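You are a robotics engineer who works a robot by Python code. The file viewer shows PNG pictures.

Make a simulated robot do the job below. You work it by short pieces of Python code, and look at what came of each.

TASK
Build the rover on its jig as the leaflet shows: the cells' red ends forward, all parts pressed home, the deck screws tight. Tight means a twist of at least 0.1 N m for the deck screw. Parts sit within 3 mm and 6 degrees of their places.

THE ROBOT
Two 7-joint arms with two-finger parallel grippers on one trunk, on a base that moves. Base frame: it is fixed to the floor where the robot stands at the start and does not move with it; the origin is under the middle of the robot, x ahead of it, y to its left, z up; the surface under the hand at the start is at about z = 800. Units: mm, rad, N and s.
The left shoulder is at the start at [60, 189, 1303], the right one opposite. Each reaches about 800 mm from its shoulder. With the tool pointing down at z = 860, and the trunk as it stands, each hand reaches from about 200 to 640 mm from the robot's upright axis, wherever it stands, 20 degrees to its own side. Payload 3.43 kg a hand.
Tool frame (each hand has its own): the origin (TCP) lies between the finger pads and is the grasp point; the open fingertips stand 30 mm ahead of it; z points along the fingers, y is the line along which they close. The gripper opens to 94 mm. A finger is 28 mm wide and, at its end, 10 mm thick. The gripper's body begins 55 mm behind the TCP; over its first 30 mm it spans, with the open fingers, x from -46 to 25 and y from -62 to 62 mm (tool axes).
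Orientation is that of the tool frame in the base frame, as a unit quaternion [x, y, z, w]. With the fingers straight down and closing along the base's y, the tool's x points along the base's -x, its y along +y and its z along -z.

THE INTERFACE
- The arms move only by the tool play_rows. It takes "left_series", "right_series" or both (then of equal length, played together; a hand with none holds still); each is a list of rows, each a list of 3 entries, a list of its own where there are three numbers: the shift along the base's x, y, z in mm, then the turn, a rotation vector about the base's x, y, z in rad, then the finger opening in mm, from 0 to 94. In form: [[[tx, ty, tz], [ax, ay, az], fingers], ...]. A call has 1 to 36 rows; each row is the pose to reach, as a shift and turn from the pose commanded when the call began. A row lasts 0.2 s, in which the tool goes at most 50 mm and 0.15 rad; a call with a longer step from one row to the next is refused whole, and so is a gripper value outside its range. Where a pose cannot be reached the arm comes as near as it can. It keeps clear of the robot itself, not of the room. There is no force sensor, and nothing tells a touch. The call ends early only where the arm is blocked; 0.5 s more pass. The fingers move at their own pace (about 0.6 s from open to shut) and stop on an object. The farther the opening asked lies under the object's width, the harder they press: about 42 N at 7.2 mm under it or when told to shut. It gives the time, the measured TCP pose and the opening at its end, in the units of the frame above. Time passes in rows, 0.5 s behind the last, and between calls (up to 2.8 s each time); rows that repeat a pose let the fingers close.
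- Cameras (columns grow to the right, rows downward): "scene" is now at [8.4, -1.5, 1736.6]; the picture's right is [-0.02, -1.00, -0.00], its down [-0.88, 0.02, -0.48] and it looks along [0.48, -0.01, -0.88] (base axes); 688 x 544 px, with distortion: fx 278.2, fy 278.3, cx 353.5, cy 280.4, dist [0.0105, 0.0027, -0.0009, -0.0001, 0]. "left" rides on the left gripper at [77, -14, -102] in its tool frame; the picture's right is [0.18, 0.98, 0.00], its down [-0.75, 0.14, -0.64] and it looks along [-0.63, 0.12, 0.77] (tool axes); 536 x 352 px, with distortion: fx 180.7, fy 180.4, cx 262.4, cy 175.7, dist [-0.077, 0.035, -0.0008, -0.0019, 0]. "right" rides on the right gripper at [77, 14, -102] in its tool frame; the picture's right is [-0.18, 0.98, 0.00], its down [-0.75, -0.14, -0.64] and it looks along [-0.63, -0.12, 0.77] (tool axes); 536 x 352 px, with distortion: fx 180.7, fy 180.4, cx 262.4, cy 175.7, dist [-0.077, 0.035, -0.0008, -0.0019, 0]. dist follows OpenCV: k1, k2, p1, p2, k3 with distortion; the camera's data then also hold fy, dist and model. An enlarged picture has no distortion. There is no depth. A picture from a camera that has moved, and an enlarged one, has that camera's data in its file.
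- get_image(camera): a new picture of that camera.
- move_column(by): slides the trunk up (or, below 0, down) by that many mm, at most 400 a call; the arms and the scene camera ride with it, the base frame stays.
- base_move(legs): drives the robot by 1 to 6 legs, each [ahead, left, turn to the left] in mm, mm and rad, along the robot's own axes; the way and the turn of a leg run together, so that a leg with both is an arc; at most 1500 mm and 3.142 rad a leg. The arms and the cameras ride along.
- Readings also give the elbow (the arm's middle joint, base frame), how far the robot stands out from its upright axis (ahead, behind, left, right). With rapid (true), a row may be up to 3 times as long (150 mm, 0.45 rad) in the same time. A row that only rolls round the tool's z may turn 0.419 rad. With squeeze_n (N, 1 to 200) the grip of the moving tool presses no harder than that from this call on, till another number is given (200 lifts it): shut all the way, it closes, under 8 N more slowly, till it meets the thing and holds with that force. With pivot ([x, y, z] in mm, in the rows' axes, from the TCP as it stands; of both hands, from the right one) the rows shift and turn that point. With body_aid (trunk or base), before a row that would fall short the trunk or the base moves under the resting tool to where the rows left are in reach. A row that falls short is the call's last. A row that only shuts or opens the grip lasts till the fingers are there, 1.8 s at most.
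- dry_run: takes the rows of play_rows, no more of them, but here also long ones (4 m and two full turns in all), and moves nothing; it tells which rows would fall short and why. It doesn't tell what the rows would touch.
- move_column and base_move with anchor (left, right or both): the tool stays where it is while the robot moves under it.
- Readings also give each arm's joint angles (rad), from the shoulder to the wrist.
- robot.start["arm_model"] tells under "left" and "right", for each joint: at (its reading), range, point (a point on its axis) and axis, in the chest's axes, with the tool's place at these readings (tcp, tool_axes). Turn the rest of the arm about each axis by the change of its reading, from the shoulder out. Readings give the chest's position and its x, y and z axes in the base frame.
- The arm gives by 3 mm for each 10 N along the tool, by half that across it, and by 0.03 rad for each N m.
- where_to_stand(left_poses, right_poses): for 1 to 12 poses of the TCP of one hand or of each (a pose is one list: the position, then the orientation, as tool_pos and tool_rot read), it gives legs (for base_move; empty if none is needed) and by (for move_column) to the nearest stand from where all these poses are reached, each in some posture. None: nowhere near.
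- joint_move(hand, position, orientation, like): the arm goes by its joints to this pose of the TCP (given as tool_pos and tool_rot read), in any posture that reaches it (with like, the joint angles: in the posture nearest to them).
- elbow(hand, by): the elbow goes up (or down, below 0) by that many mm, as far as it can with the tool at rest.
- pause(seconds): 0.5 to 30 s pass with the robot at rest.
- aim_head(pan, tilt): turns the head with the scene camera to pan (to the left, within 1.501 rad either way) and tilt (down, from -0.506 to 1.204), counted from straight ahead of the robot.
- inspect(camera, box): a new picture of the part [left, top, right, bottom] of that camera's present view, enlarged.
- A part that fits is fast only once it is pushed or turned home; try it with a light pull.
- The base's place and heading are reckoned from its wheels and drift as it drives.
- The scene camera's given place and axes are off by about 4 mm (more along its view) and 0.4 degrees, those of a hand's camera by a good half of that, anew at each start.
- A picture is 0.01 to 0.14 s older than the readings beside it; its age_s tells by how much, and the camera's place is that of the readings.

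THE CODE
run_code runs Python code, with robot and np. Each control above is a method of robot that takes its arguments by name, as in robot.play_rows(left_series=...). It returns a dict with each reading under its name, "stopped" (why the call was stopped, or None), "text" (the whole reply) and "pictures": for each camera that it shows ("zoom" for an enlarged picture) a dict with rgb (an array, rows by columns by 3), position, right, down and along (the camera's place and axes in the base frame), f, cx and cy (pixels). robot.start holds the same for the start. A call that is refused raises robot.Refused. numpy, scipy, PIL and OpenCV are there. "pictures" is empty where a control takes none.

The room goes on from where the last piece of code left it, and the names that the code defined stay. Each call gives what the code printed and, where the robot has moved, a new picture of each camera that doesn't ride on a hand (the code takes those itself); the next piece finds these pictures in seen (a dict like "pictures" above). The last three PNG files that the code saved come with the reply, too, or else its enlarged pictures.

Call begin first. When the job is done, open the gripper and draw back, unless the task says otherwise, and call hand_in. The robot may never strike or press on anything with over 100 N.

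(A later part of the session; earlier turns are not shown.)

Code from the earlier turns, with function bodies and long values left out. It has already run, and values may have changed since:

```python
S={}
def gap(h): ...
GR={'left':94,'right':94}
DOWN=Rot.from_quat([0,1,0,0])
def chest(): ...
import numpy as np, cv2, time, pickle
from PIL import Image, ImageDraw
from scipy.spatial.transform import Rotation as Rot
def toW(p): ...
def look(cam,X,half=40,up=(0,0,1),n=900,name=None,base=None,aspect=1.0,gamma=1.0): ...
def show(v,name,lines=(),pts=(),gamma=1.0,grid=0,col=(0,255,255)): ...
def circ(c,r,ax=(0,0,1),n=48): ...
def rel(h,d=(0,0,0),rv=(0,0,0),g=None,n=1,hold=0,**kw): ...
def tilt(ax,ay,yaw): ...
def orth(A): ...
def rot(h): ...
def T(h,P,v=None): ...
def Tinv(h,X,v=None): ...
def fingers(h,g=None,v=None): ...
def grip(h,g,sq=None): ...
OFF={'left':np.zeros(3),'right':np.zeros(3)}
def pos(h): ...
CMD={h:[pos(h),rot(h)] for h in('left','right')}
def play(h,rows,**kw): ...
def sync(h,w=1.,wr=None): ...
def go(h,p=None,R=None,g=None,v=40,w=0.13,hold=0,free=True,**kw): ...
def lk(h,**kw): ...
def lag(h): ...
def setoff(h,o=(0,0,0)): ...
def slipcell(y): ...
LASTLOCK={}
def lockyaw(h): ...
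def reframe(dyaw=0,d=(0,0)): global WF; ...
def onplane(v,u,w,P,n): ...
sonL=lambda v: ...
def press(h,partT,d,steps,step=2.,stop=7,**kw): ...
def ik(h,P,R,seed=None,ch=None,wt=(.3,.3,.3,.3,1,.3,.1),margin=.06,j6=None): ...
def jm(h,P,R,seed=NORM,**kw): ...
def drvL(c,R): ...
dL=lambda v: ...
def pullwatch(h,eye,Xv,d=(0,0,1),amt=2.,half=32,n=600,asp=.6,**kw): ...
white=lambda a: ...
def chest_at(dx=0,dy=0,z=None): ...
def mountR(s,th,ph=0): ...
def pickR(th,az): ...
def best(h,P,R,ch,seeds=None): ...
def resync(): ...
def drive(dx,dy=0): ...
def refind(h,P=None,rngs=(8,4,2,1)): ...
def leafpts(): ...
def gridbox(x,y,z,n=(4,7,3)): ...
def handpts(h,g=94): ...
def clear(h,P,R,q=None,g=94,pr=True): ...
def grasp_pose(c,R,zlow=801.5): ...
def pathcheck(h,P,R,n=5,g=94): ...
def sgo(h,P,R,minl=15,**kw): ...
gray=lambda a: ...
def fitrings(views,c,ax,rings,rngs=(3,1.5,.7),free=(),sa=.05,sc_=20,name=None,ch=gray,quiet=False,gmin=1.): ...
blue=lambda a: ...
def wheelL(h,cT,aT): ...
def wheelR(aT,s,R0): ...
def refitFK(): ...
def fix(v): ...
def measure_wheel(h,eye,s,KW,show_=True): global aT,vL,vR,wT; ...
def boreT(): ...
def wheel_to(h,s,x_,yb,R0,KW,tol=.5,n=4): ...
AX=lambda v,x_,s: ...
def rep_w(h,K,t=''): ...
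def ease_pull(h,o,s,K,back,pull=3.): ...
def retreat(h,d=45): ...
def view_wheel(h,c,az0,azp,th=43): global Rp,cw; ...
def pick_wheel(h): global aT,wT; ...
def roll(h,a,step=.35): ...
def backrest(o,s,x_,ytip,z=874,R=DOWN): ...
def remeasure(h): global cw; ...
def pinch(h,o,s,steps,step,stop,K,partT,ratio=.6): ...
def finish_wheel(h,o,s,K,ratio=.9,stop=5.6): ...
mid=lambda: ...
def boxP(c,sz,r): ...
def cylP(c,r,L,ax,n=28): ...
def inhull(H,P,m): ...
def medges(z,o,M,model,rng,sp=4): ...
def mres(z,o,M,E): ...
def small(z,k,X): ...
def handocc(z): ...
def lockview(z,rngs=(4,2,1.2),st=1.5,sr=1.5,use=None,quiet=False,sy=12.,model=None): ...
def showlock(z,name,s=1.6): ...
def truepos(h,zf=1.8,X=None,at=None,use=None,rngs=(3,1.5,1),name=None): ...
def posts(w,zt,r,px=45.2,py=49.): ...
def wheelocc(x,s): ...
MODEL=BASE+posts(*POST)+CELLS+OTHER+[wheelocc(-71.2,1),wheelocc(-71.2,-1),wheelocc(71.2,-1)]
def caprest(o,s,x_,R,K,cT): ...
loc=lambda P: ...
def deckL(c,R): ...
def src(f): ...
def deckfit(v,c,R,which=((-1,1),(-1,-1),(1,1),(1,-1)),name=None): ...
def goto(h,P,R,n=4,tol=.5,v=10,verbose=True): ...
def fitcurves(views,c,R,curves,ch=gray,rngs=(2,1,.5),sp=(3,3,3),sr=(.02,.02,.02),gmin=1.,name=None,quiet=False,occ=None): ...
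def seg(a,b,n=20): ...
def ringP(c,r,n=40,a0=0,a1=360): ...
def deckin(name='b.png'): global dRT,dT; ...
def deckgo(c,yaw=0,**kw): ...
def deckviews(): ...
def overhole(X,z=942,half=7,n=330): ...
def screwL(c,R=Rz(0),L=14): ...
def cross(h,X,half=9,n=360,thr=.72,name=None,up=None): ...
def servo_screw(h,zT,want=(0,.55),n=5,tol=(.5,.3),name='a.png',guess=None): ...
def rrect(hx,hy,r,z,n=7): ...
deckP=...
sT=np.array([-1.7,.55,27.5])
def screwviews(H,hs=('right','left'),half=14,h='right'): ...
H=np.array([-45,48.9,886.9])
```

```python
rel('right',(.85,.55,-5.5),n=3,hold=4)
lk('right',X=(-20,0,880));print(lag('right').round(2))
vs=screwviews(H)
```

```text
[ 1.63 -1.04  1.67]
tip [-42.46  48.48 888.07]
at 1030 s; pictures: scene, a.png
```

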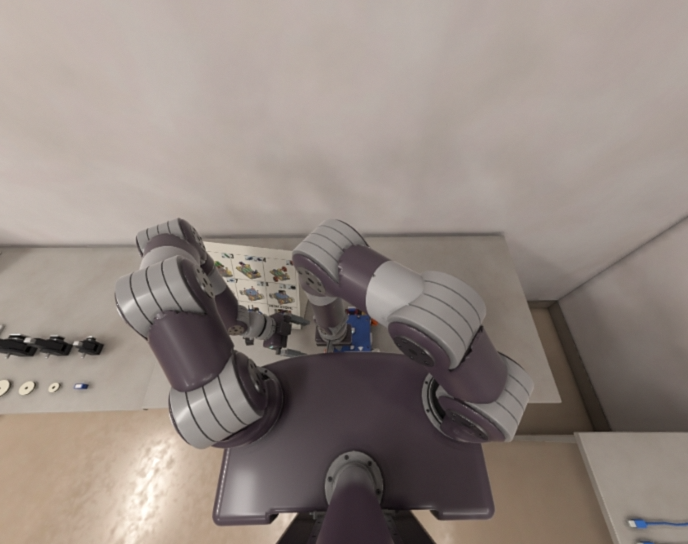

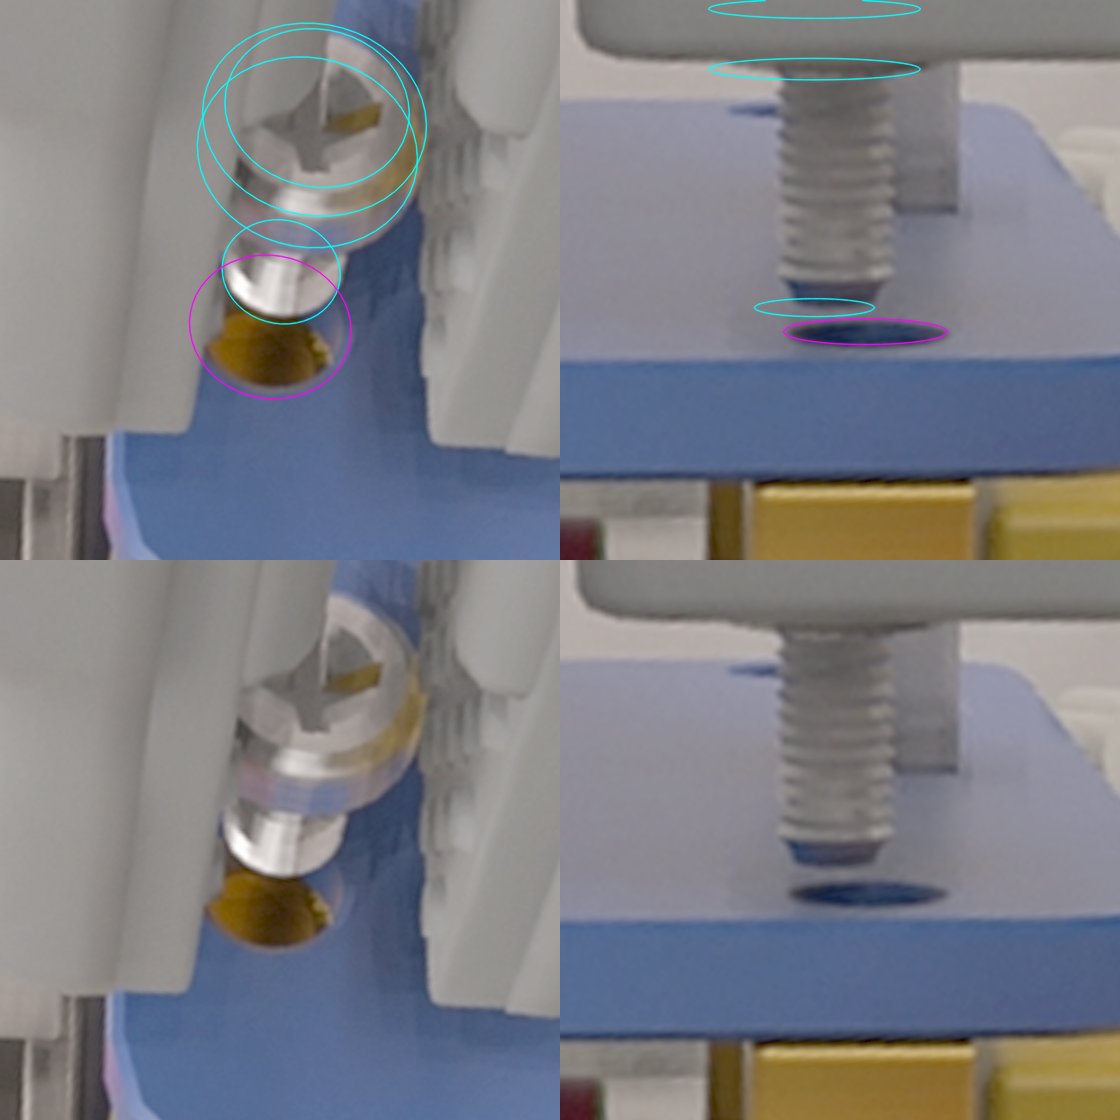

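```python
rel('right',(0,0,35),n=3)
sgo('left',[-20,190,950],tilt(-42,0,-90),v=25)
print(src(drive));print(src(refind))
```

```text
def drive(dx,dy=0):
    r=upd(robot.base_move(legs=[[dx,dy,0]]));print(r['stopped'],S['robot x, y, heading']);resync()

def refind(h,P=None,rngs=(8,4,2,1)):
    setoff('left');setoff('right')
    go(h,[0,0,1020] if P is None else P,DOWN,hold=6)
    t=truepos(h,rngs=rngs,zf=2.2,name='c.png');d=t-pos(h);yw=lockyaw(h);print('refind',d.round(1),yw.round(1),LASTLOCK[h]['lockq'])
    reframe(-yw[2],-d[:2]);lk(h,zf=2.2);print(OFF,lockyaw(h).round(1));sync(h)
at 1032 s; pictures: scene
```

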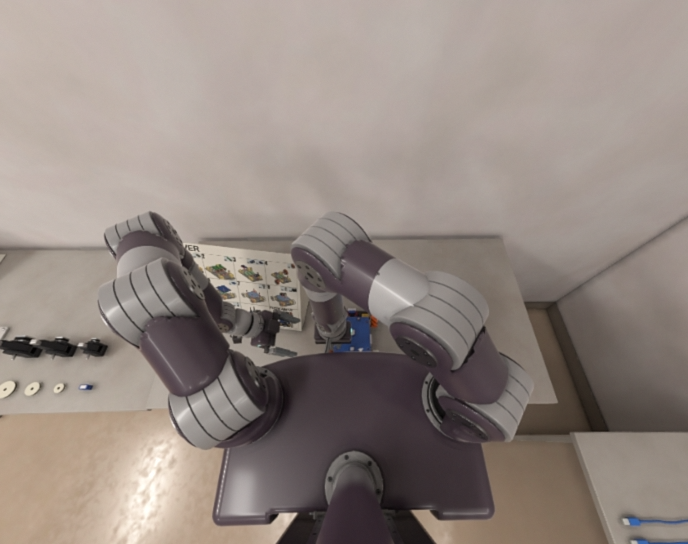

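```python
drive(-140)
refind('right',P=[30,0,1000])
print(S['right_joint angles'],gap('right'),toW(chest()[0]).round(1))
```

```text
None [73.0, -122.2, 0.212]
refind [ 1.5  1.3 -1.1] [-0.2  0.1  0.6] (181, 0.11)
{'left': array([0., 0., 0.]), 'right': array([-0.004, -0.022, -1.136])} [-0.3  0.2  0.1]
[-0.44, 0.939, 0.337, 1.41, 0.0, 0.454, 0.449] 9.6 [-423.7   -2.9 1327.3]
at 1038 s; pictures: scene, c.png
```

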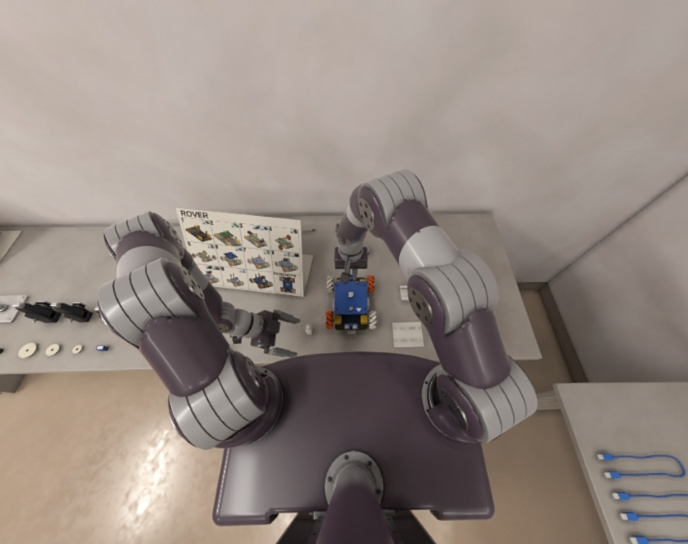

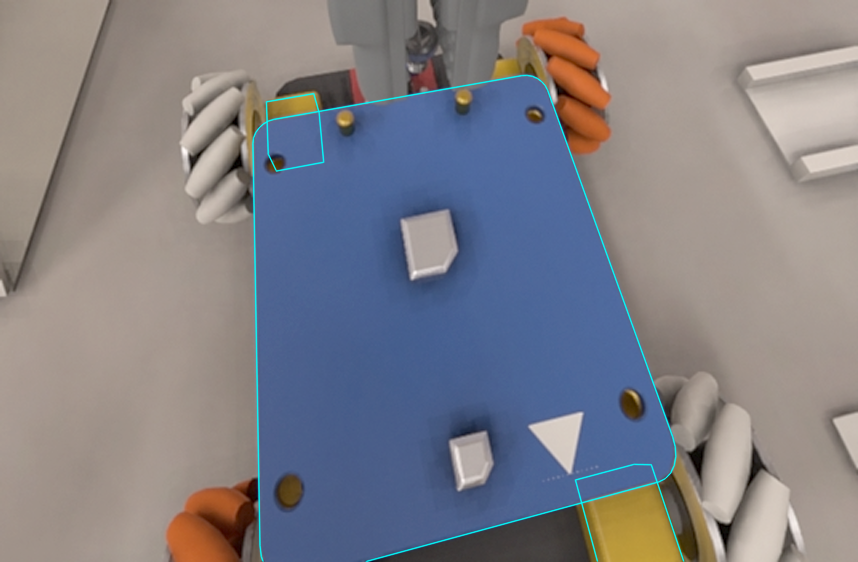

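```python
sgo('left',[-25,200,950],tilt(-42,0,-90),v=30)
sgo('left',[-25,200,908],tilt(-42,0,-90),v=25,hold=3)
sT=np.array([-1.0,.55,27.6])
LK=dict(X=(-20,0,880))
go('right',H+[0,0,15]-DOWN.apply(sT+[0,0,16]),DOWN,v=25,hold=4)
lk('right',rngs=(5,3,1.5,1),**LK);lk('left',rngs=(5,3,1.5,1),**LK);sync('right',1)
go('right',H+[0,0,5]-DOWN.apply(sT+[0,0,16]),DOWN,v=6,hold=5)
lk('right',**LK);print(OFF,lag('right').round(2),S['right_joint angles'])
vs=screwviews(H)
```

```text
{'left': array([ 0.033,  1.042, -1.439]), 'right': array([ 0.017, -0.317, -2.026])} [ 0.4  -0.18 -2.03] [-0.642, 1.023, 0.438, 1.429, 0.0, 0.25, 0.653]
tip [-44.61  48.7  889.87]
at 1044 s; pictures: scene, a.png
```

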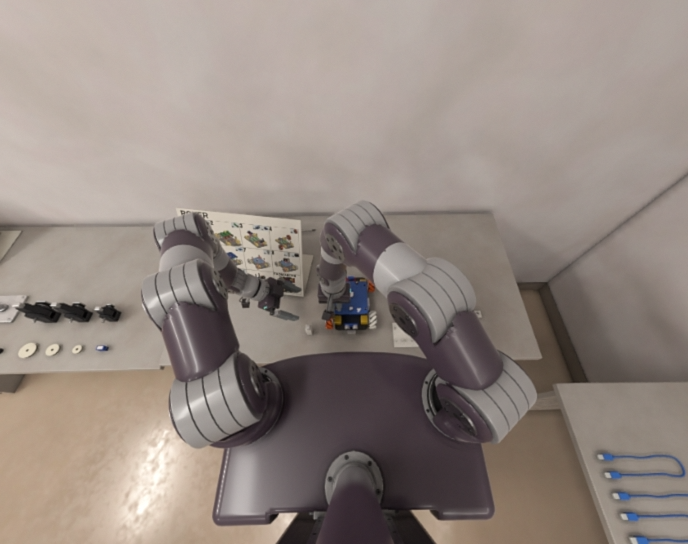

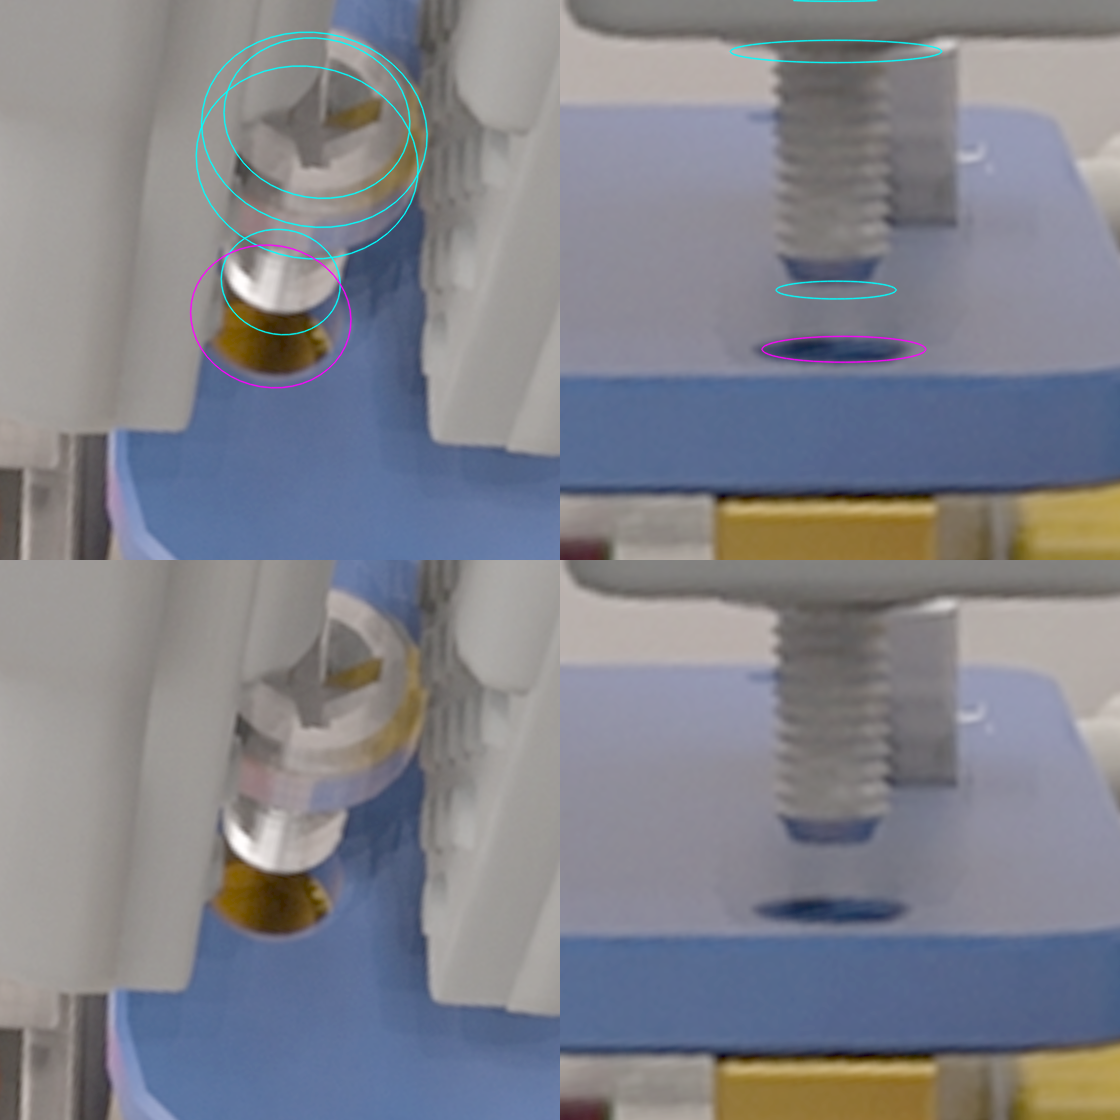

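```python
sT=np.array([-1.5,.55,27.3])
lk('right',**LK);sync('right',1)
rel('right',(0,.3,-3),n=2,hold=3);lk('right',**LK);print(T('right',sT+[0,0,16]).round(2),lag('right').round(2))
rel('right',(0,0,-3),n=2,hold=3);lk('right',**LK);print(T('right',sT+[0,0,16]).round(2),lag('right').round(2))
vs=screwviews(H)
```

```text
[-45.17  48.51 887.56] [-1.04 -0.48  0.43]
[-45.3   49.35 884.49] [-1.13  0.39  0.36]
tip [-45.3   49.35 884.49]
at 1046 s; pictures: scene, a.png
```

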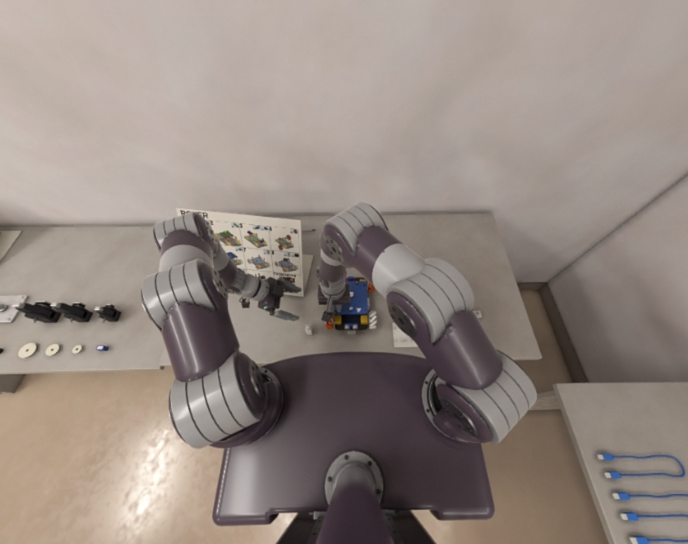

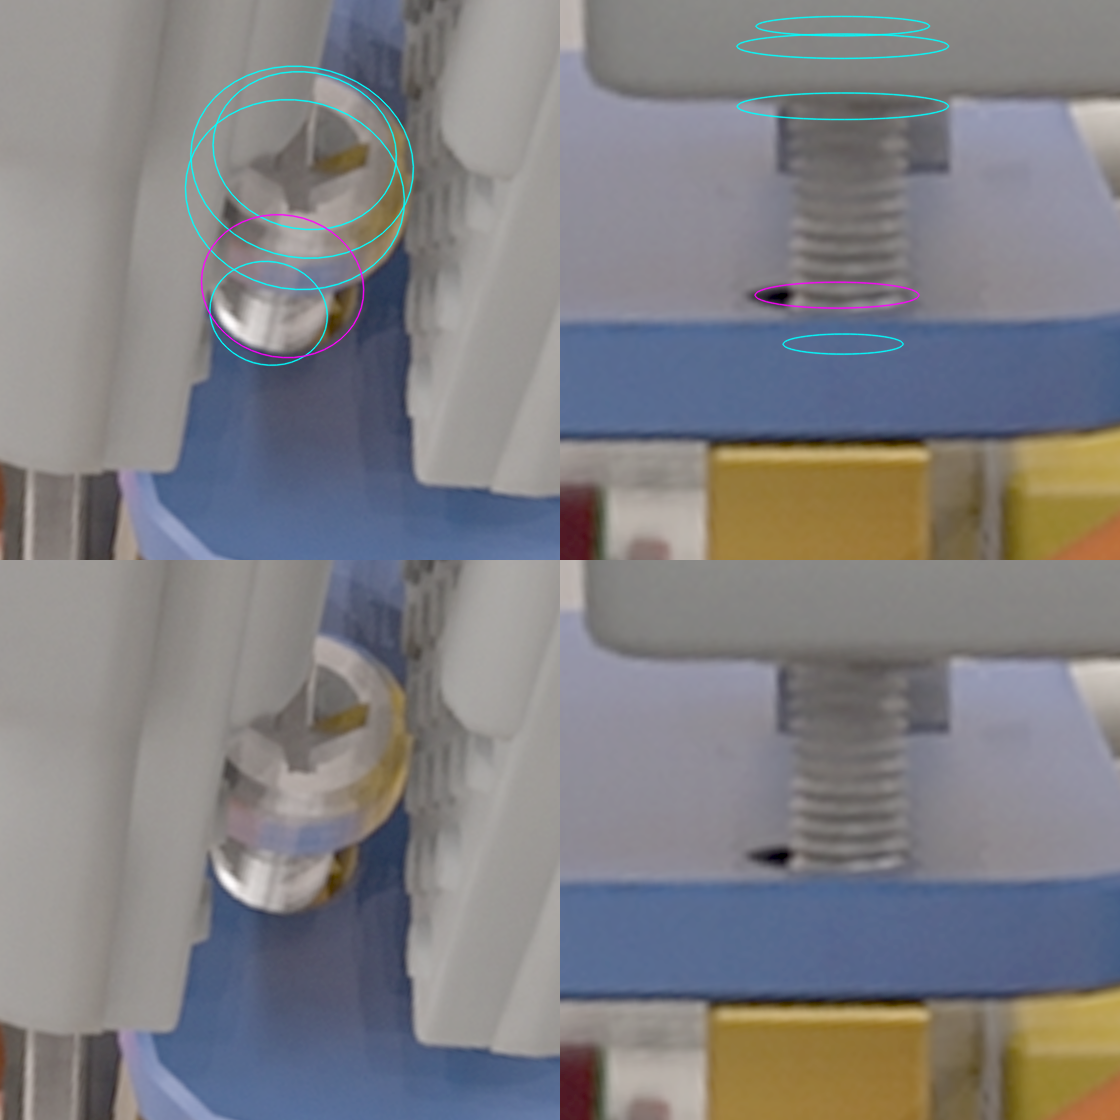

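```python
rel('right',(1.0,-.2,-2),n=2,hold=3);lk('right',**LK);print(T('right',sT+[0,0,16]).round(2),lag('right').round(2))
rel('right',(0,0,-2),n=2,hold=3);lk('right',**LK);print(T('right',sT+[0,0,16]).round(2),lag('right').round(2))
vs=screwviews(H)
```

```text
[-43.55  49.32 882.01] [-0.42  0.53 -0.12]
[-43.56  49.2  879.9 ] [-0.39  0.43 -0.23]
tip [-43.56  49.2  879.9 ]
at 1048 s; pictures: scene, a.png
```

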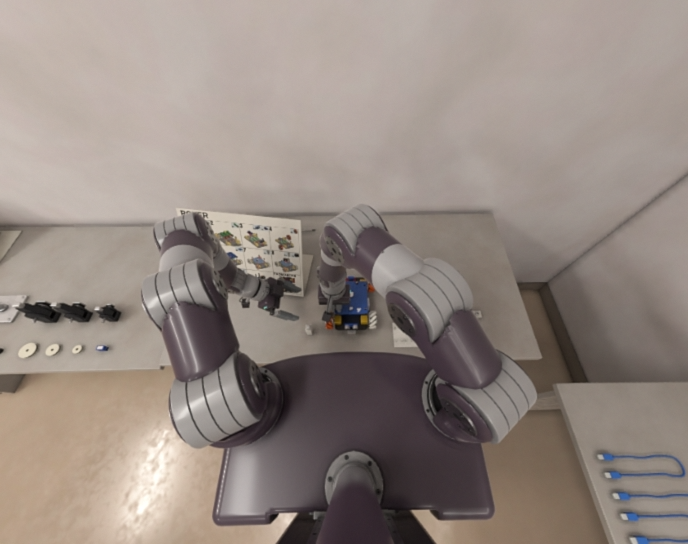

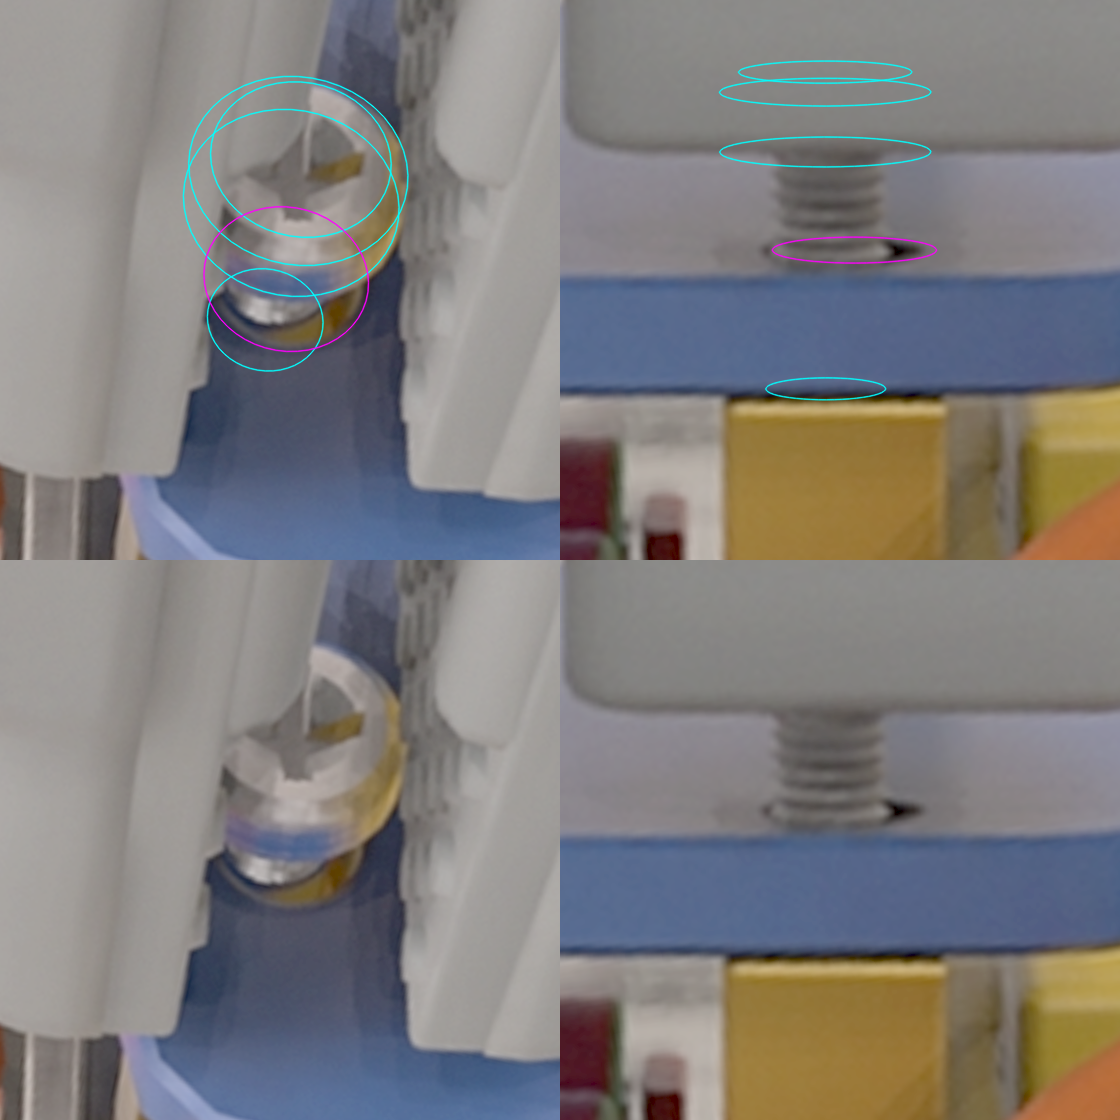

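```python
for i in range(3):
    rel('right',(-.3 if i==0 else 0,0,-1.3),n=1,hold=3);lk('right',**LK);print(T('right',sT+[0,0,16]).round(2),lag('right').round(2))
    if lag('right')[2]>.9: break
vs=screwviews(H)
```

```text
[-43.82  48.91 878.26] [-0.28  0.19 -0.57]
[-43.76  48.94 878.34] [-0.28  0.27  0.81]
[-43.7   48.81 878.15] [-0.27  0.12  1.92]
tip [-43.7   48.81 878.15]
at 1051 s; pictures: scene, a.png
```

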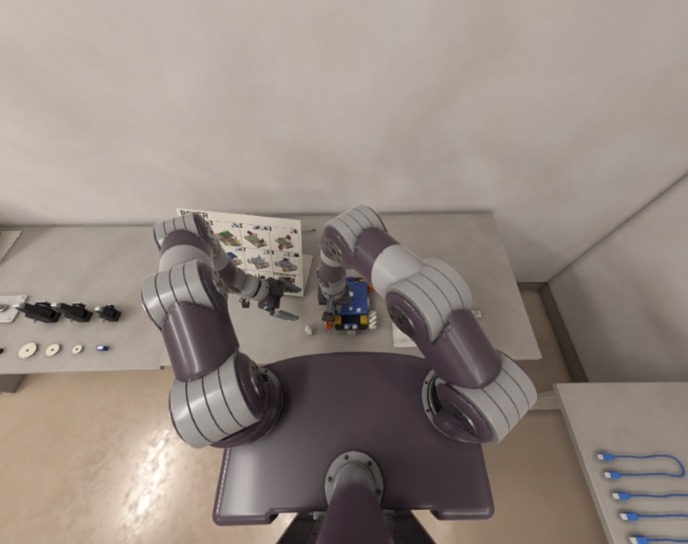

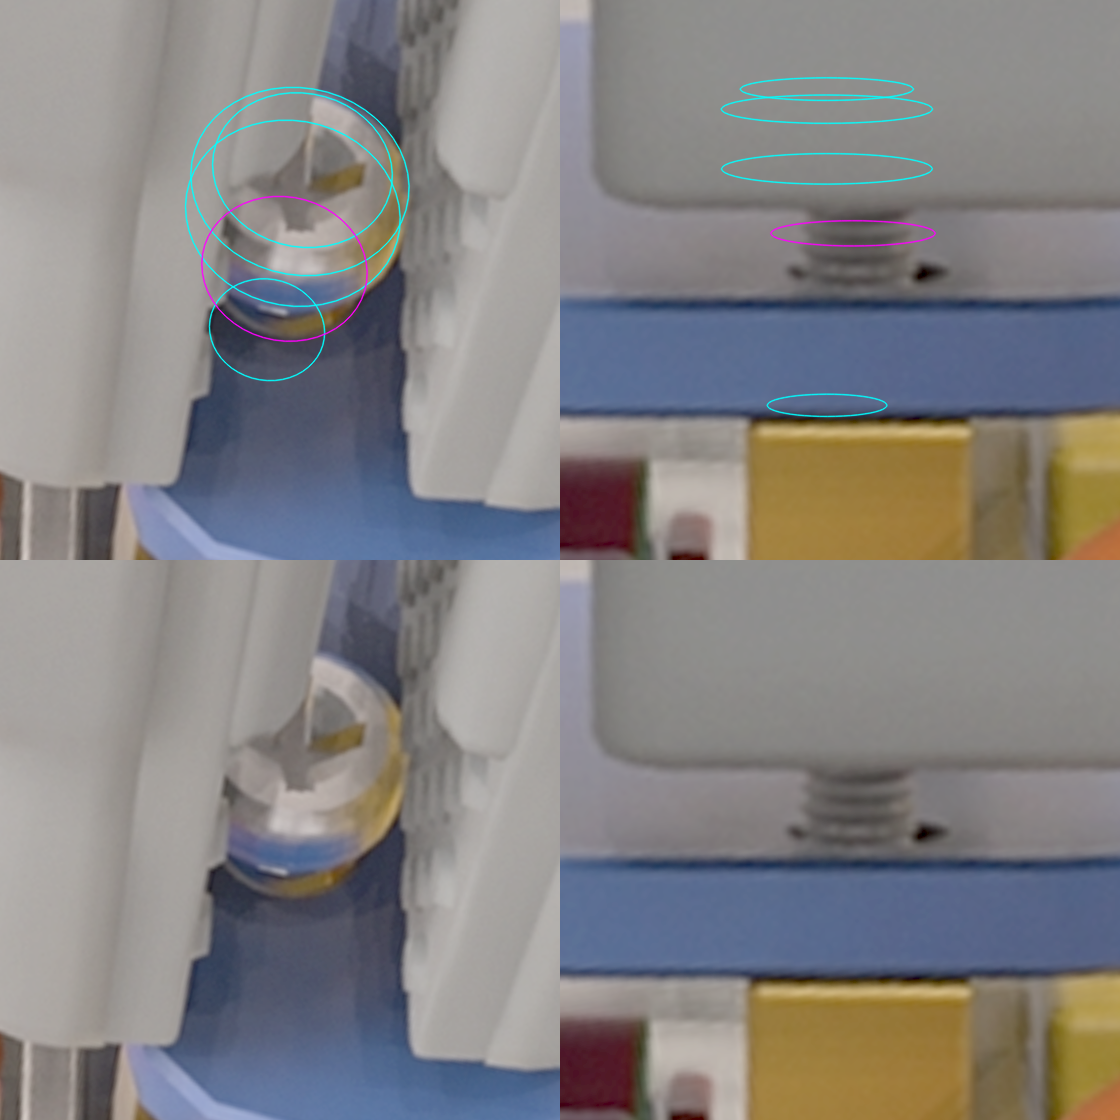

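```python
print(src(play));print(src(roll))
def turn(h,ang,dz=0.,piv=None,step=.145,hold=2,g=None,check=True):
    "ang>0: clockwise from above, about the vertical through tool point piv"
    piv=sT if piv is None else piv;n=int(np.ceil(abs(ang)/step));g=GR[h] if g is None else g
    while n>0:
        k=min(n,36-hold if n<=36-hold else 30);a=ang*k/n;d=dz*k/n
        o=CMD[h][1].apply(piv);rows=[]
        for i in range(1,k+1):
            rv=np.array([0,0,-a*i/k]);rows.append([(o-Rot.from_rotvec(rv).apply(o)+[0,0,d*i/k]).tolist(),rv.tolist(),g])
        n-=k;ang-=a;dz-=d
        S['bad']=False;play(h,rows+([rows[-1]]*hold if n==0 else []))
        if S['bad']: raise RuntimeError('turn stopped')
def rolllag(h): return (rot(h)*CMD[h][1].inv()).as_rotvec()*1e3
z0=T('right',sT)
turn('right',2.15,-.35)
print(S['right_joint angles'],gap('right'),(T('right',sT)-z0).round(2),lag('right').round(2),rolllag('right').round(1))
def sidev(H,name='a.png',half=20):
    a=look('left',H+[0,0,3],half,n=700);b=look('right',H+[0,0,5],12,up=rot('right').apply([-1,0,0]),n=700)
    Image.fromarray(np.hstack([show(b,None,gamma=.55),show(a,None,gamma=.55)])).save(name)
sidev(H)
```

```text
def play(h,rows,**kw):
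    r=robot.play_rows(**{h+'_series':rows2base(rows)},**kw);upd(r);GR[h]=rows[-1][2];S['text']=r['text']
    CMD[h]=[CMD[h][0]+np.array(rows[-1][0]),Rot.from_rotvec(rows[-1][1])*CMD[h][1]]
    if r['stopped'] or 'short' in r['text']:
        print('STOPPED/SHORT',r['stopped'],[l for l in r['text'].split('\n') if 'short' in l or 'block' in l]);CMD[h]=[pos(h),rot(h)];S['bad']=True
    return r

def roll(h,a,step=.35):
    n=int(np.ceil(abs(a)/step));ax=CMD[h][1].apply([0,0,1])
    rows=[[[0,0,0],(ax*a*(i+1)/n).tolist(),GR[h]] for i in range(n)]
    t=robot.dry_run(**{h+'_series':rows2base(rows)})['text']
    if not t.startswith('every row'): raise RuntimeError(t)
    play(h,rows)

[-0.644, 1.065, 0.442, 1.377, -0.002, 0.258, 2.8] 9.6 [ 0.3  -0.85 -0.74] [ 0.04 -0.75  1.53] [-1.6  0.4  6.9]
at 1054 s; pictures: scene, a.png
```

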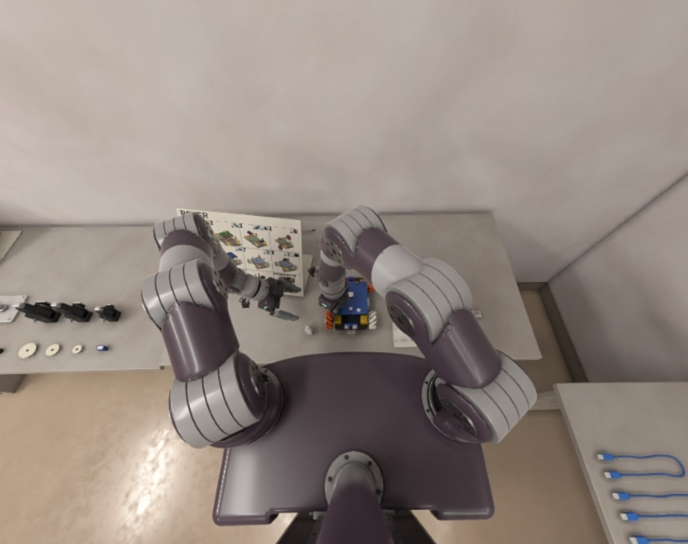

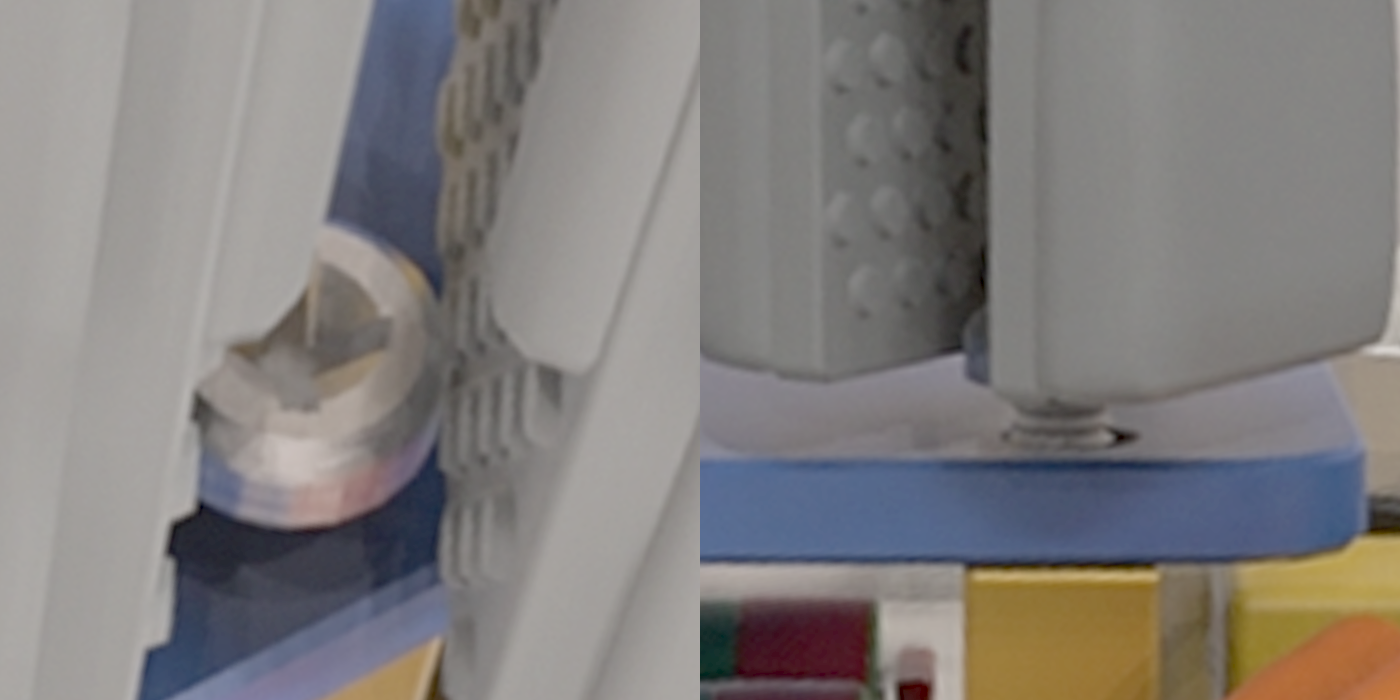

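```python
rel('right',(0,0,1.3),hold=1)
grip('right',18)
def q7(h='right'): return S[h+'_joint angles'][6]
turn('right',-0.58,0,hold=3)
print(q7());a=look('left',H+[0,0,3],12,n=600)
turn('right',-np.pi,0,hold=3)
print(q7(),lag('right').round(2));b=look('left',H+[0,0,3],12,n=600)
Image.fromarray(np.hstack([show(a,None,gamma=.55),show(b,None,gamma=.55)])).save('a.png')
P,v=cross('right',T('right',sT),name='b.png');print(None if P is None else Tinv('right',P).round(2))
```

```text
grip right 18 -> 18.4
2.218
-0.913 [ 0.5   0.84 -0.06]
[ 0.15  0.5  27.31]
at 1062 s; pictures: scene, a.png, b.png
```

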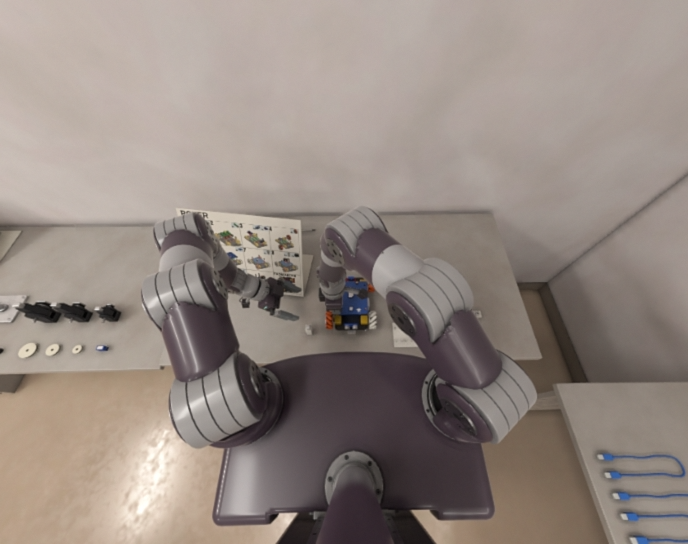

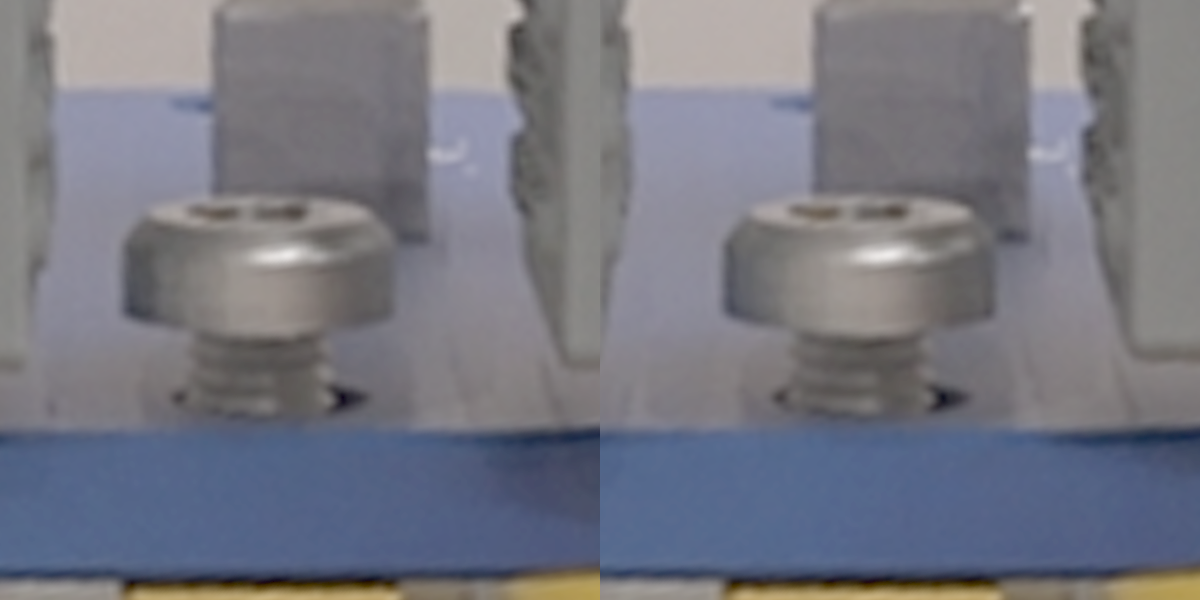

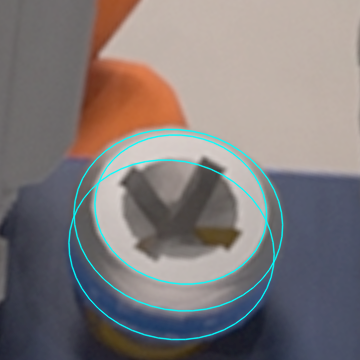

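```python
Z0=np.zeros(3)
turn('right',-2.85-q7(),0,piv=Z0,hold=3)
g=servo_screw('right',26.4,want=(0,.55),n=3,tol=(.7,.5),name=None)
grip('right',0,sq=20)
rel('right',(0,0,-.8),hold=1)
p0=pos('right')
turn('right',5.65,-.9,piv=Z0)
print(q7(),gap('right'),(pos('right')-p0).round(2),lag('right').round(2),rolllag('right').round(1))
rel('right',(0,0,.8),hold=1)
grip('right',18)
turn('right',2.218-q7(),0,piv=Z0,hold=3)
b=look('left',H+[0,0,3],12,n=600)
Image.fromarray(np.hstack([show(a,None,gamma=.55),show(b,None,gamma=.55)])).save('a.png')
P,v=cross('right',T('right',[0,.55,26.4]),name='b.png');print(None if P is None else Tinv('right',P).round(2))
```

```text
screw in tool [ 1.3  -0.38 26.41] [4.8 4.2]
screw in tool [-0.16  0.94 26.4 ] [5.4 4.9]
grip right 0 -> 9.7
2.798 9.0 [-0.25 -0.18 -1.68] [0.03 0.41 1.1 ] [-2.4 -1.2  0.3]
grip right 18 -> 18.0
[-0.71  0.9  26.4 ]
at 1080 s; pictures: scene, a.png, b.png
```

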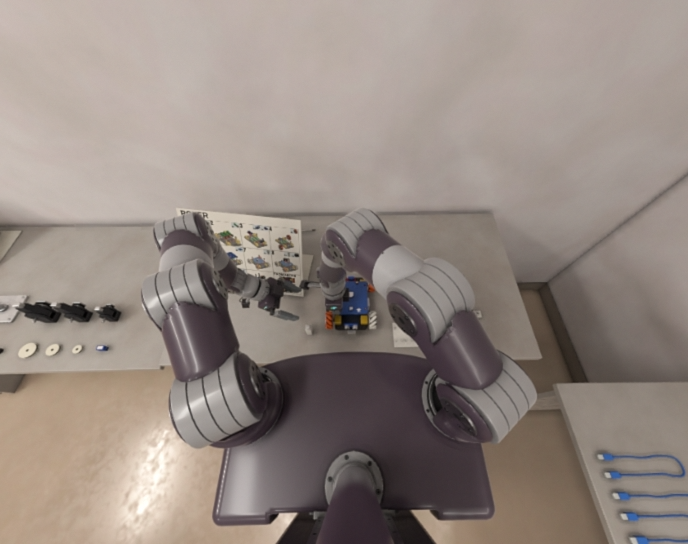

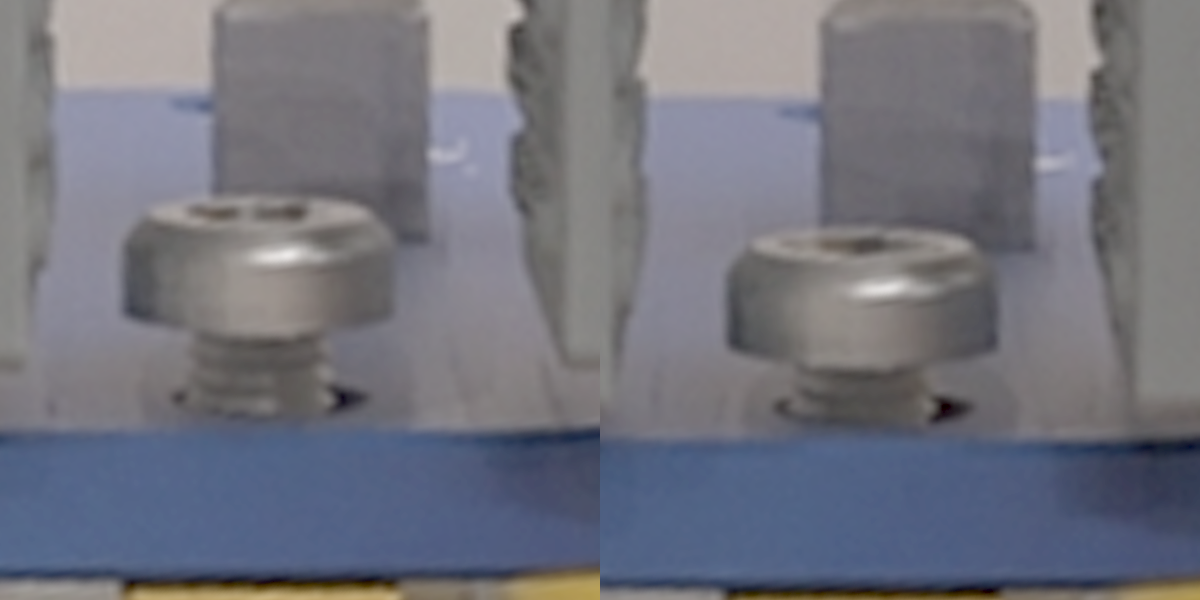

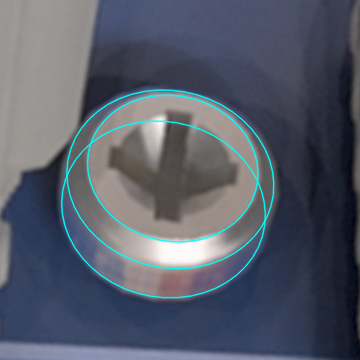

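```python
rel('right',(0,0,30),n=3)
def todown(h='right'):
    a=(DOWN*CMD[h][1].inv()).as_rotvec()[2];want=-(np.arctan2(*(pos(h)-toW(chest()[0])-[60,-189,0])[[1,0]]))*-1
    d=want-q7(h);d=-a+2*np.pi*np.round((d+a)/(2*np.pi));print('roll',round(d,2));roll(h,d)
todown();print(q7())
def hover_screw(S0):
    setoff('right',(0,0,-1))
    go('right',[-30,-330,945],DOWN,g=22,v=45)
    go('right',S0+[0,-.55,62],DOWN,v=30,hold=4)
    P,v=cross('right',S0,half=12,n=480,name='b.png');print('seen',P.round(2),np.round(v['sz'],1),S['right_joint angles'])
    sync('right',1)
    go('right',P+[0,-.55,38],DOWN,v=12,hold=4)
    P,v=cross('right',P,name='a.png');print('seen',P.round(2),'in tool',Tinv('right',P).round(2));return P
P=hover_screw(np.array([-35.7,-395.5,818]))
```

```text
roll -1.58
0.634
seen [ -38.59 -394.23  818.  ] [6.3 6. ] [0.565, 1.133, 0.545, 1.262, -0.016, 0.206, -0.55]
seen [ -37.54 -394.73  818.  ] in tool [ 1.41 -1.08 39.87]
at 1089 s; pictures: scene, b.png, a.png
```

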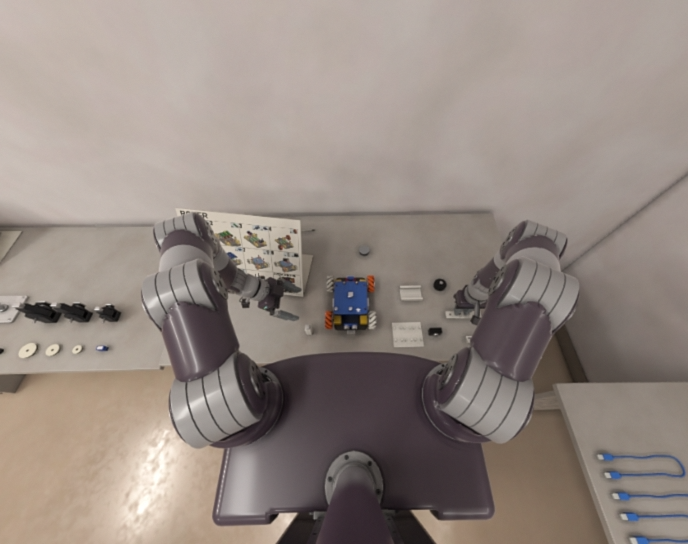

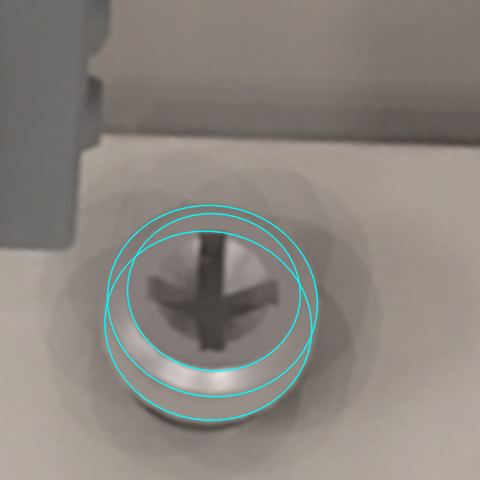

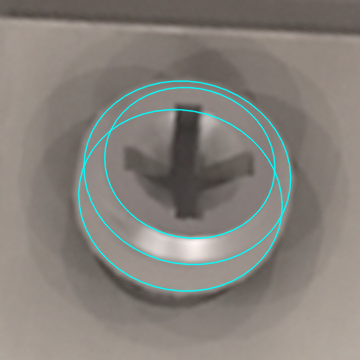

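```python
def pick_screw(P,zT=25.8):
    g=Tinv('right',P);d=rot('right').apply(g-[0,.55,zT]);rel('right',d,n=4,hold=4)
    g=servo_screw('right',zT,n=4,tol=(.8,.45),name='b.png')
    grip('right',0,sq=15);grip('right',0,sq=35)
    rel('right',(0,0,22),n=5,hold=2);print('gap',gap('right'))
    v=look('right',T('right',[0,.55,30]),half=15,up=(1,0,0),n=500);show(v,'c.png',gamma=.6)
    return g
def carry_screw(H,g,above=14):
    global sT
    sT=np.array([g[0],.55,g[2]])
    go('right',[-35,-350,945],DOWN,v=35)
    go('right',[H[0],H[1],950],DOWN,v=40)
    go('right',H+[0,0,above]-DOWN.apply(sT+[0,0,16.2]),DOWN,v=15,hold=4)
    lk('right',rngs=(5,3,1.5,1),**LK);lk('left',rngs=(5,3,1.5,1),**LK);sync('right',1);print(OFF)
    v=look('left',T('right',[0,0,33]),half=24,n=900);show(v,'a.png',screwL(T('right',sT),L=12.2)+fingers('right'),gamma=.6);return v
g=pick_screw(P)
H=np.array([45,-48.9,886.9]);LK=dict(X=(10,0,880))
vl=carry_screw(H,g)
```

```text
screw in tool [-0.61  1.   25.8 ] [5.8 5.5]
screw in tool [-0.7  -0.04 25.81] [6.4 5.5]
screw in tool [ 0.22  0.16 25.81] [6.4 5.6]
grip right 0 -> 9.9
grip right 0 -> 9.4
gap 9.4
{'left': array([ 0.489,  0.897, -1.374]), 'right': array([ 1.148, -0.411, -1.354])}
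at 1102 s; pictures: scene, b.png, c.png, a.png
```

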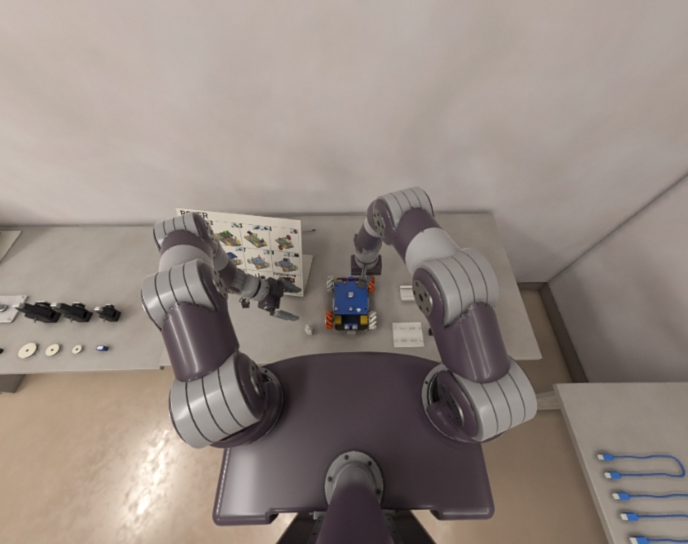

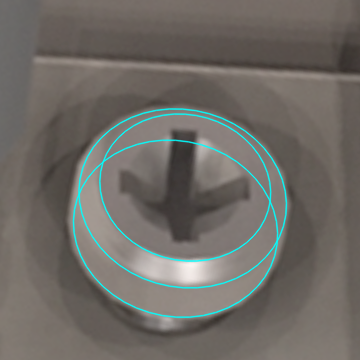

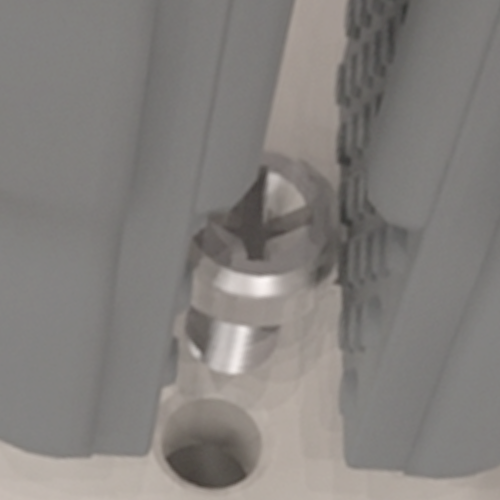

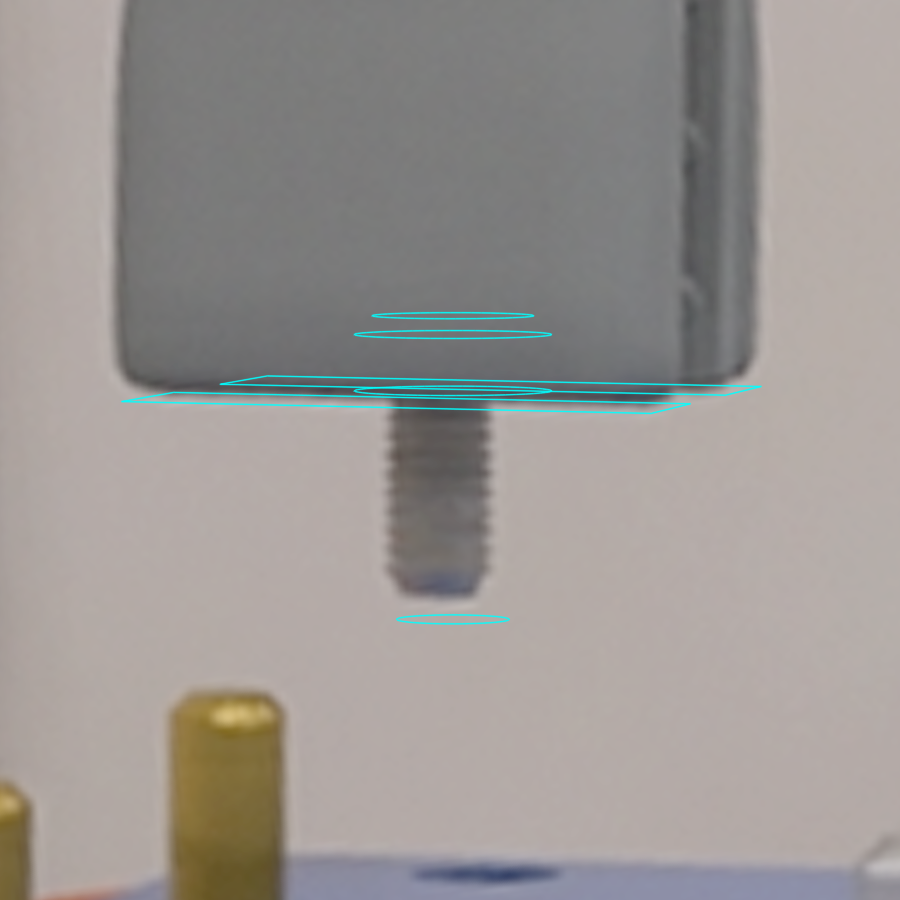

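```python
sT=np.array([0.1,.55,25.1]);print(T('right',sT+[0,0,16]).round(2))
rel('right',(-2.3,H[1]-T('right',sT)[1],891-T('right',sT+[0,0,16])[2]),n=3,hold=4)
lk('right',**LK);lk('left',**LK)
vs=screwviews(H)
```

```text
[ 47.5  -48.27 901.89]
tip [ 46.63 -47.62 892.35]
at 1103 s; pictures: scene, a.png
```

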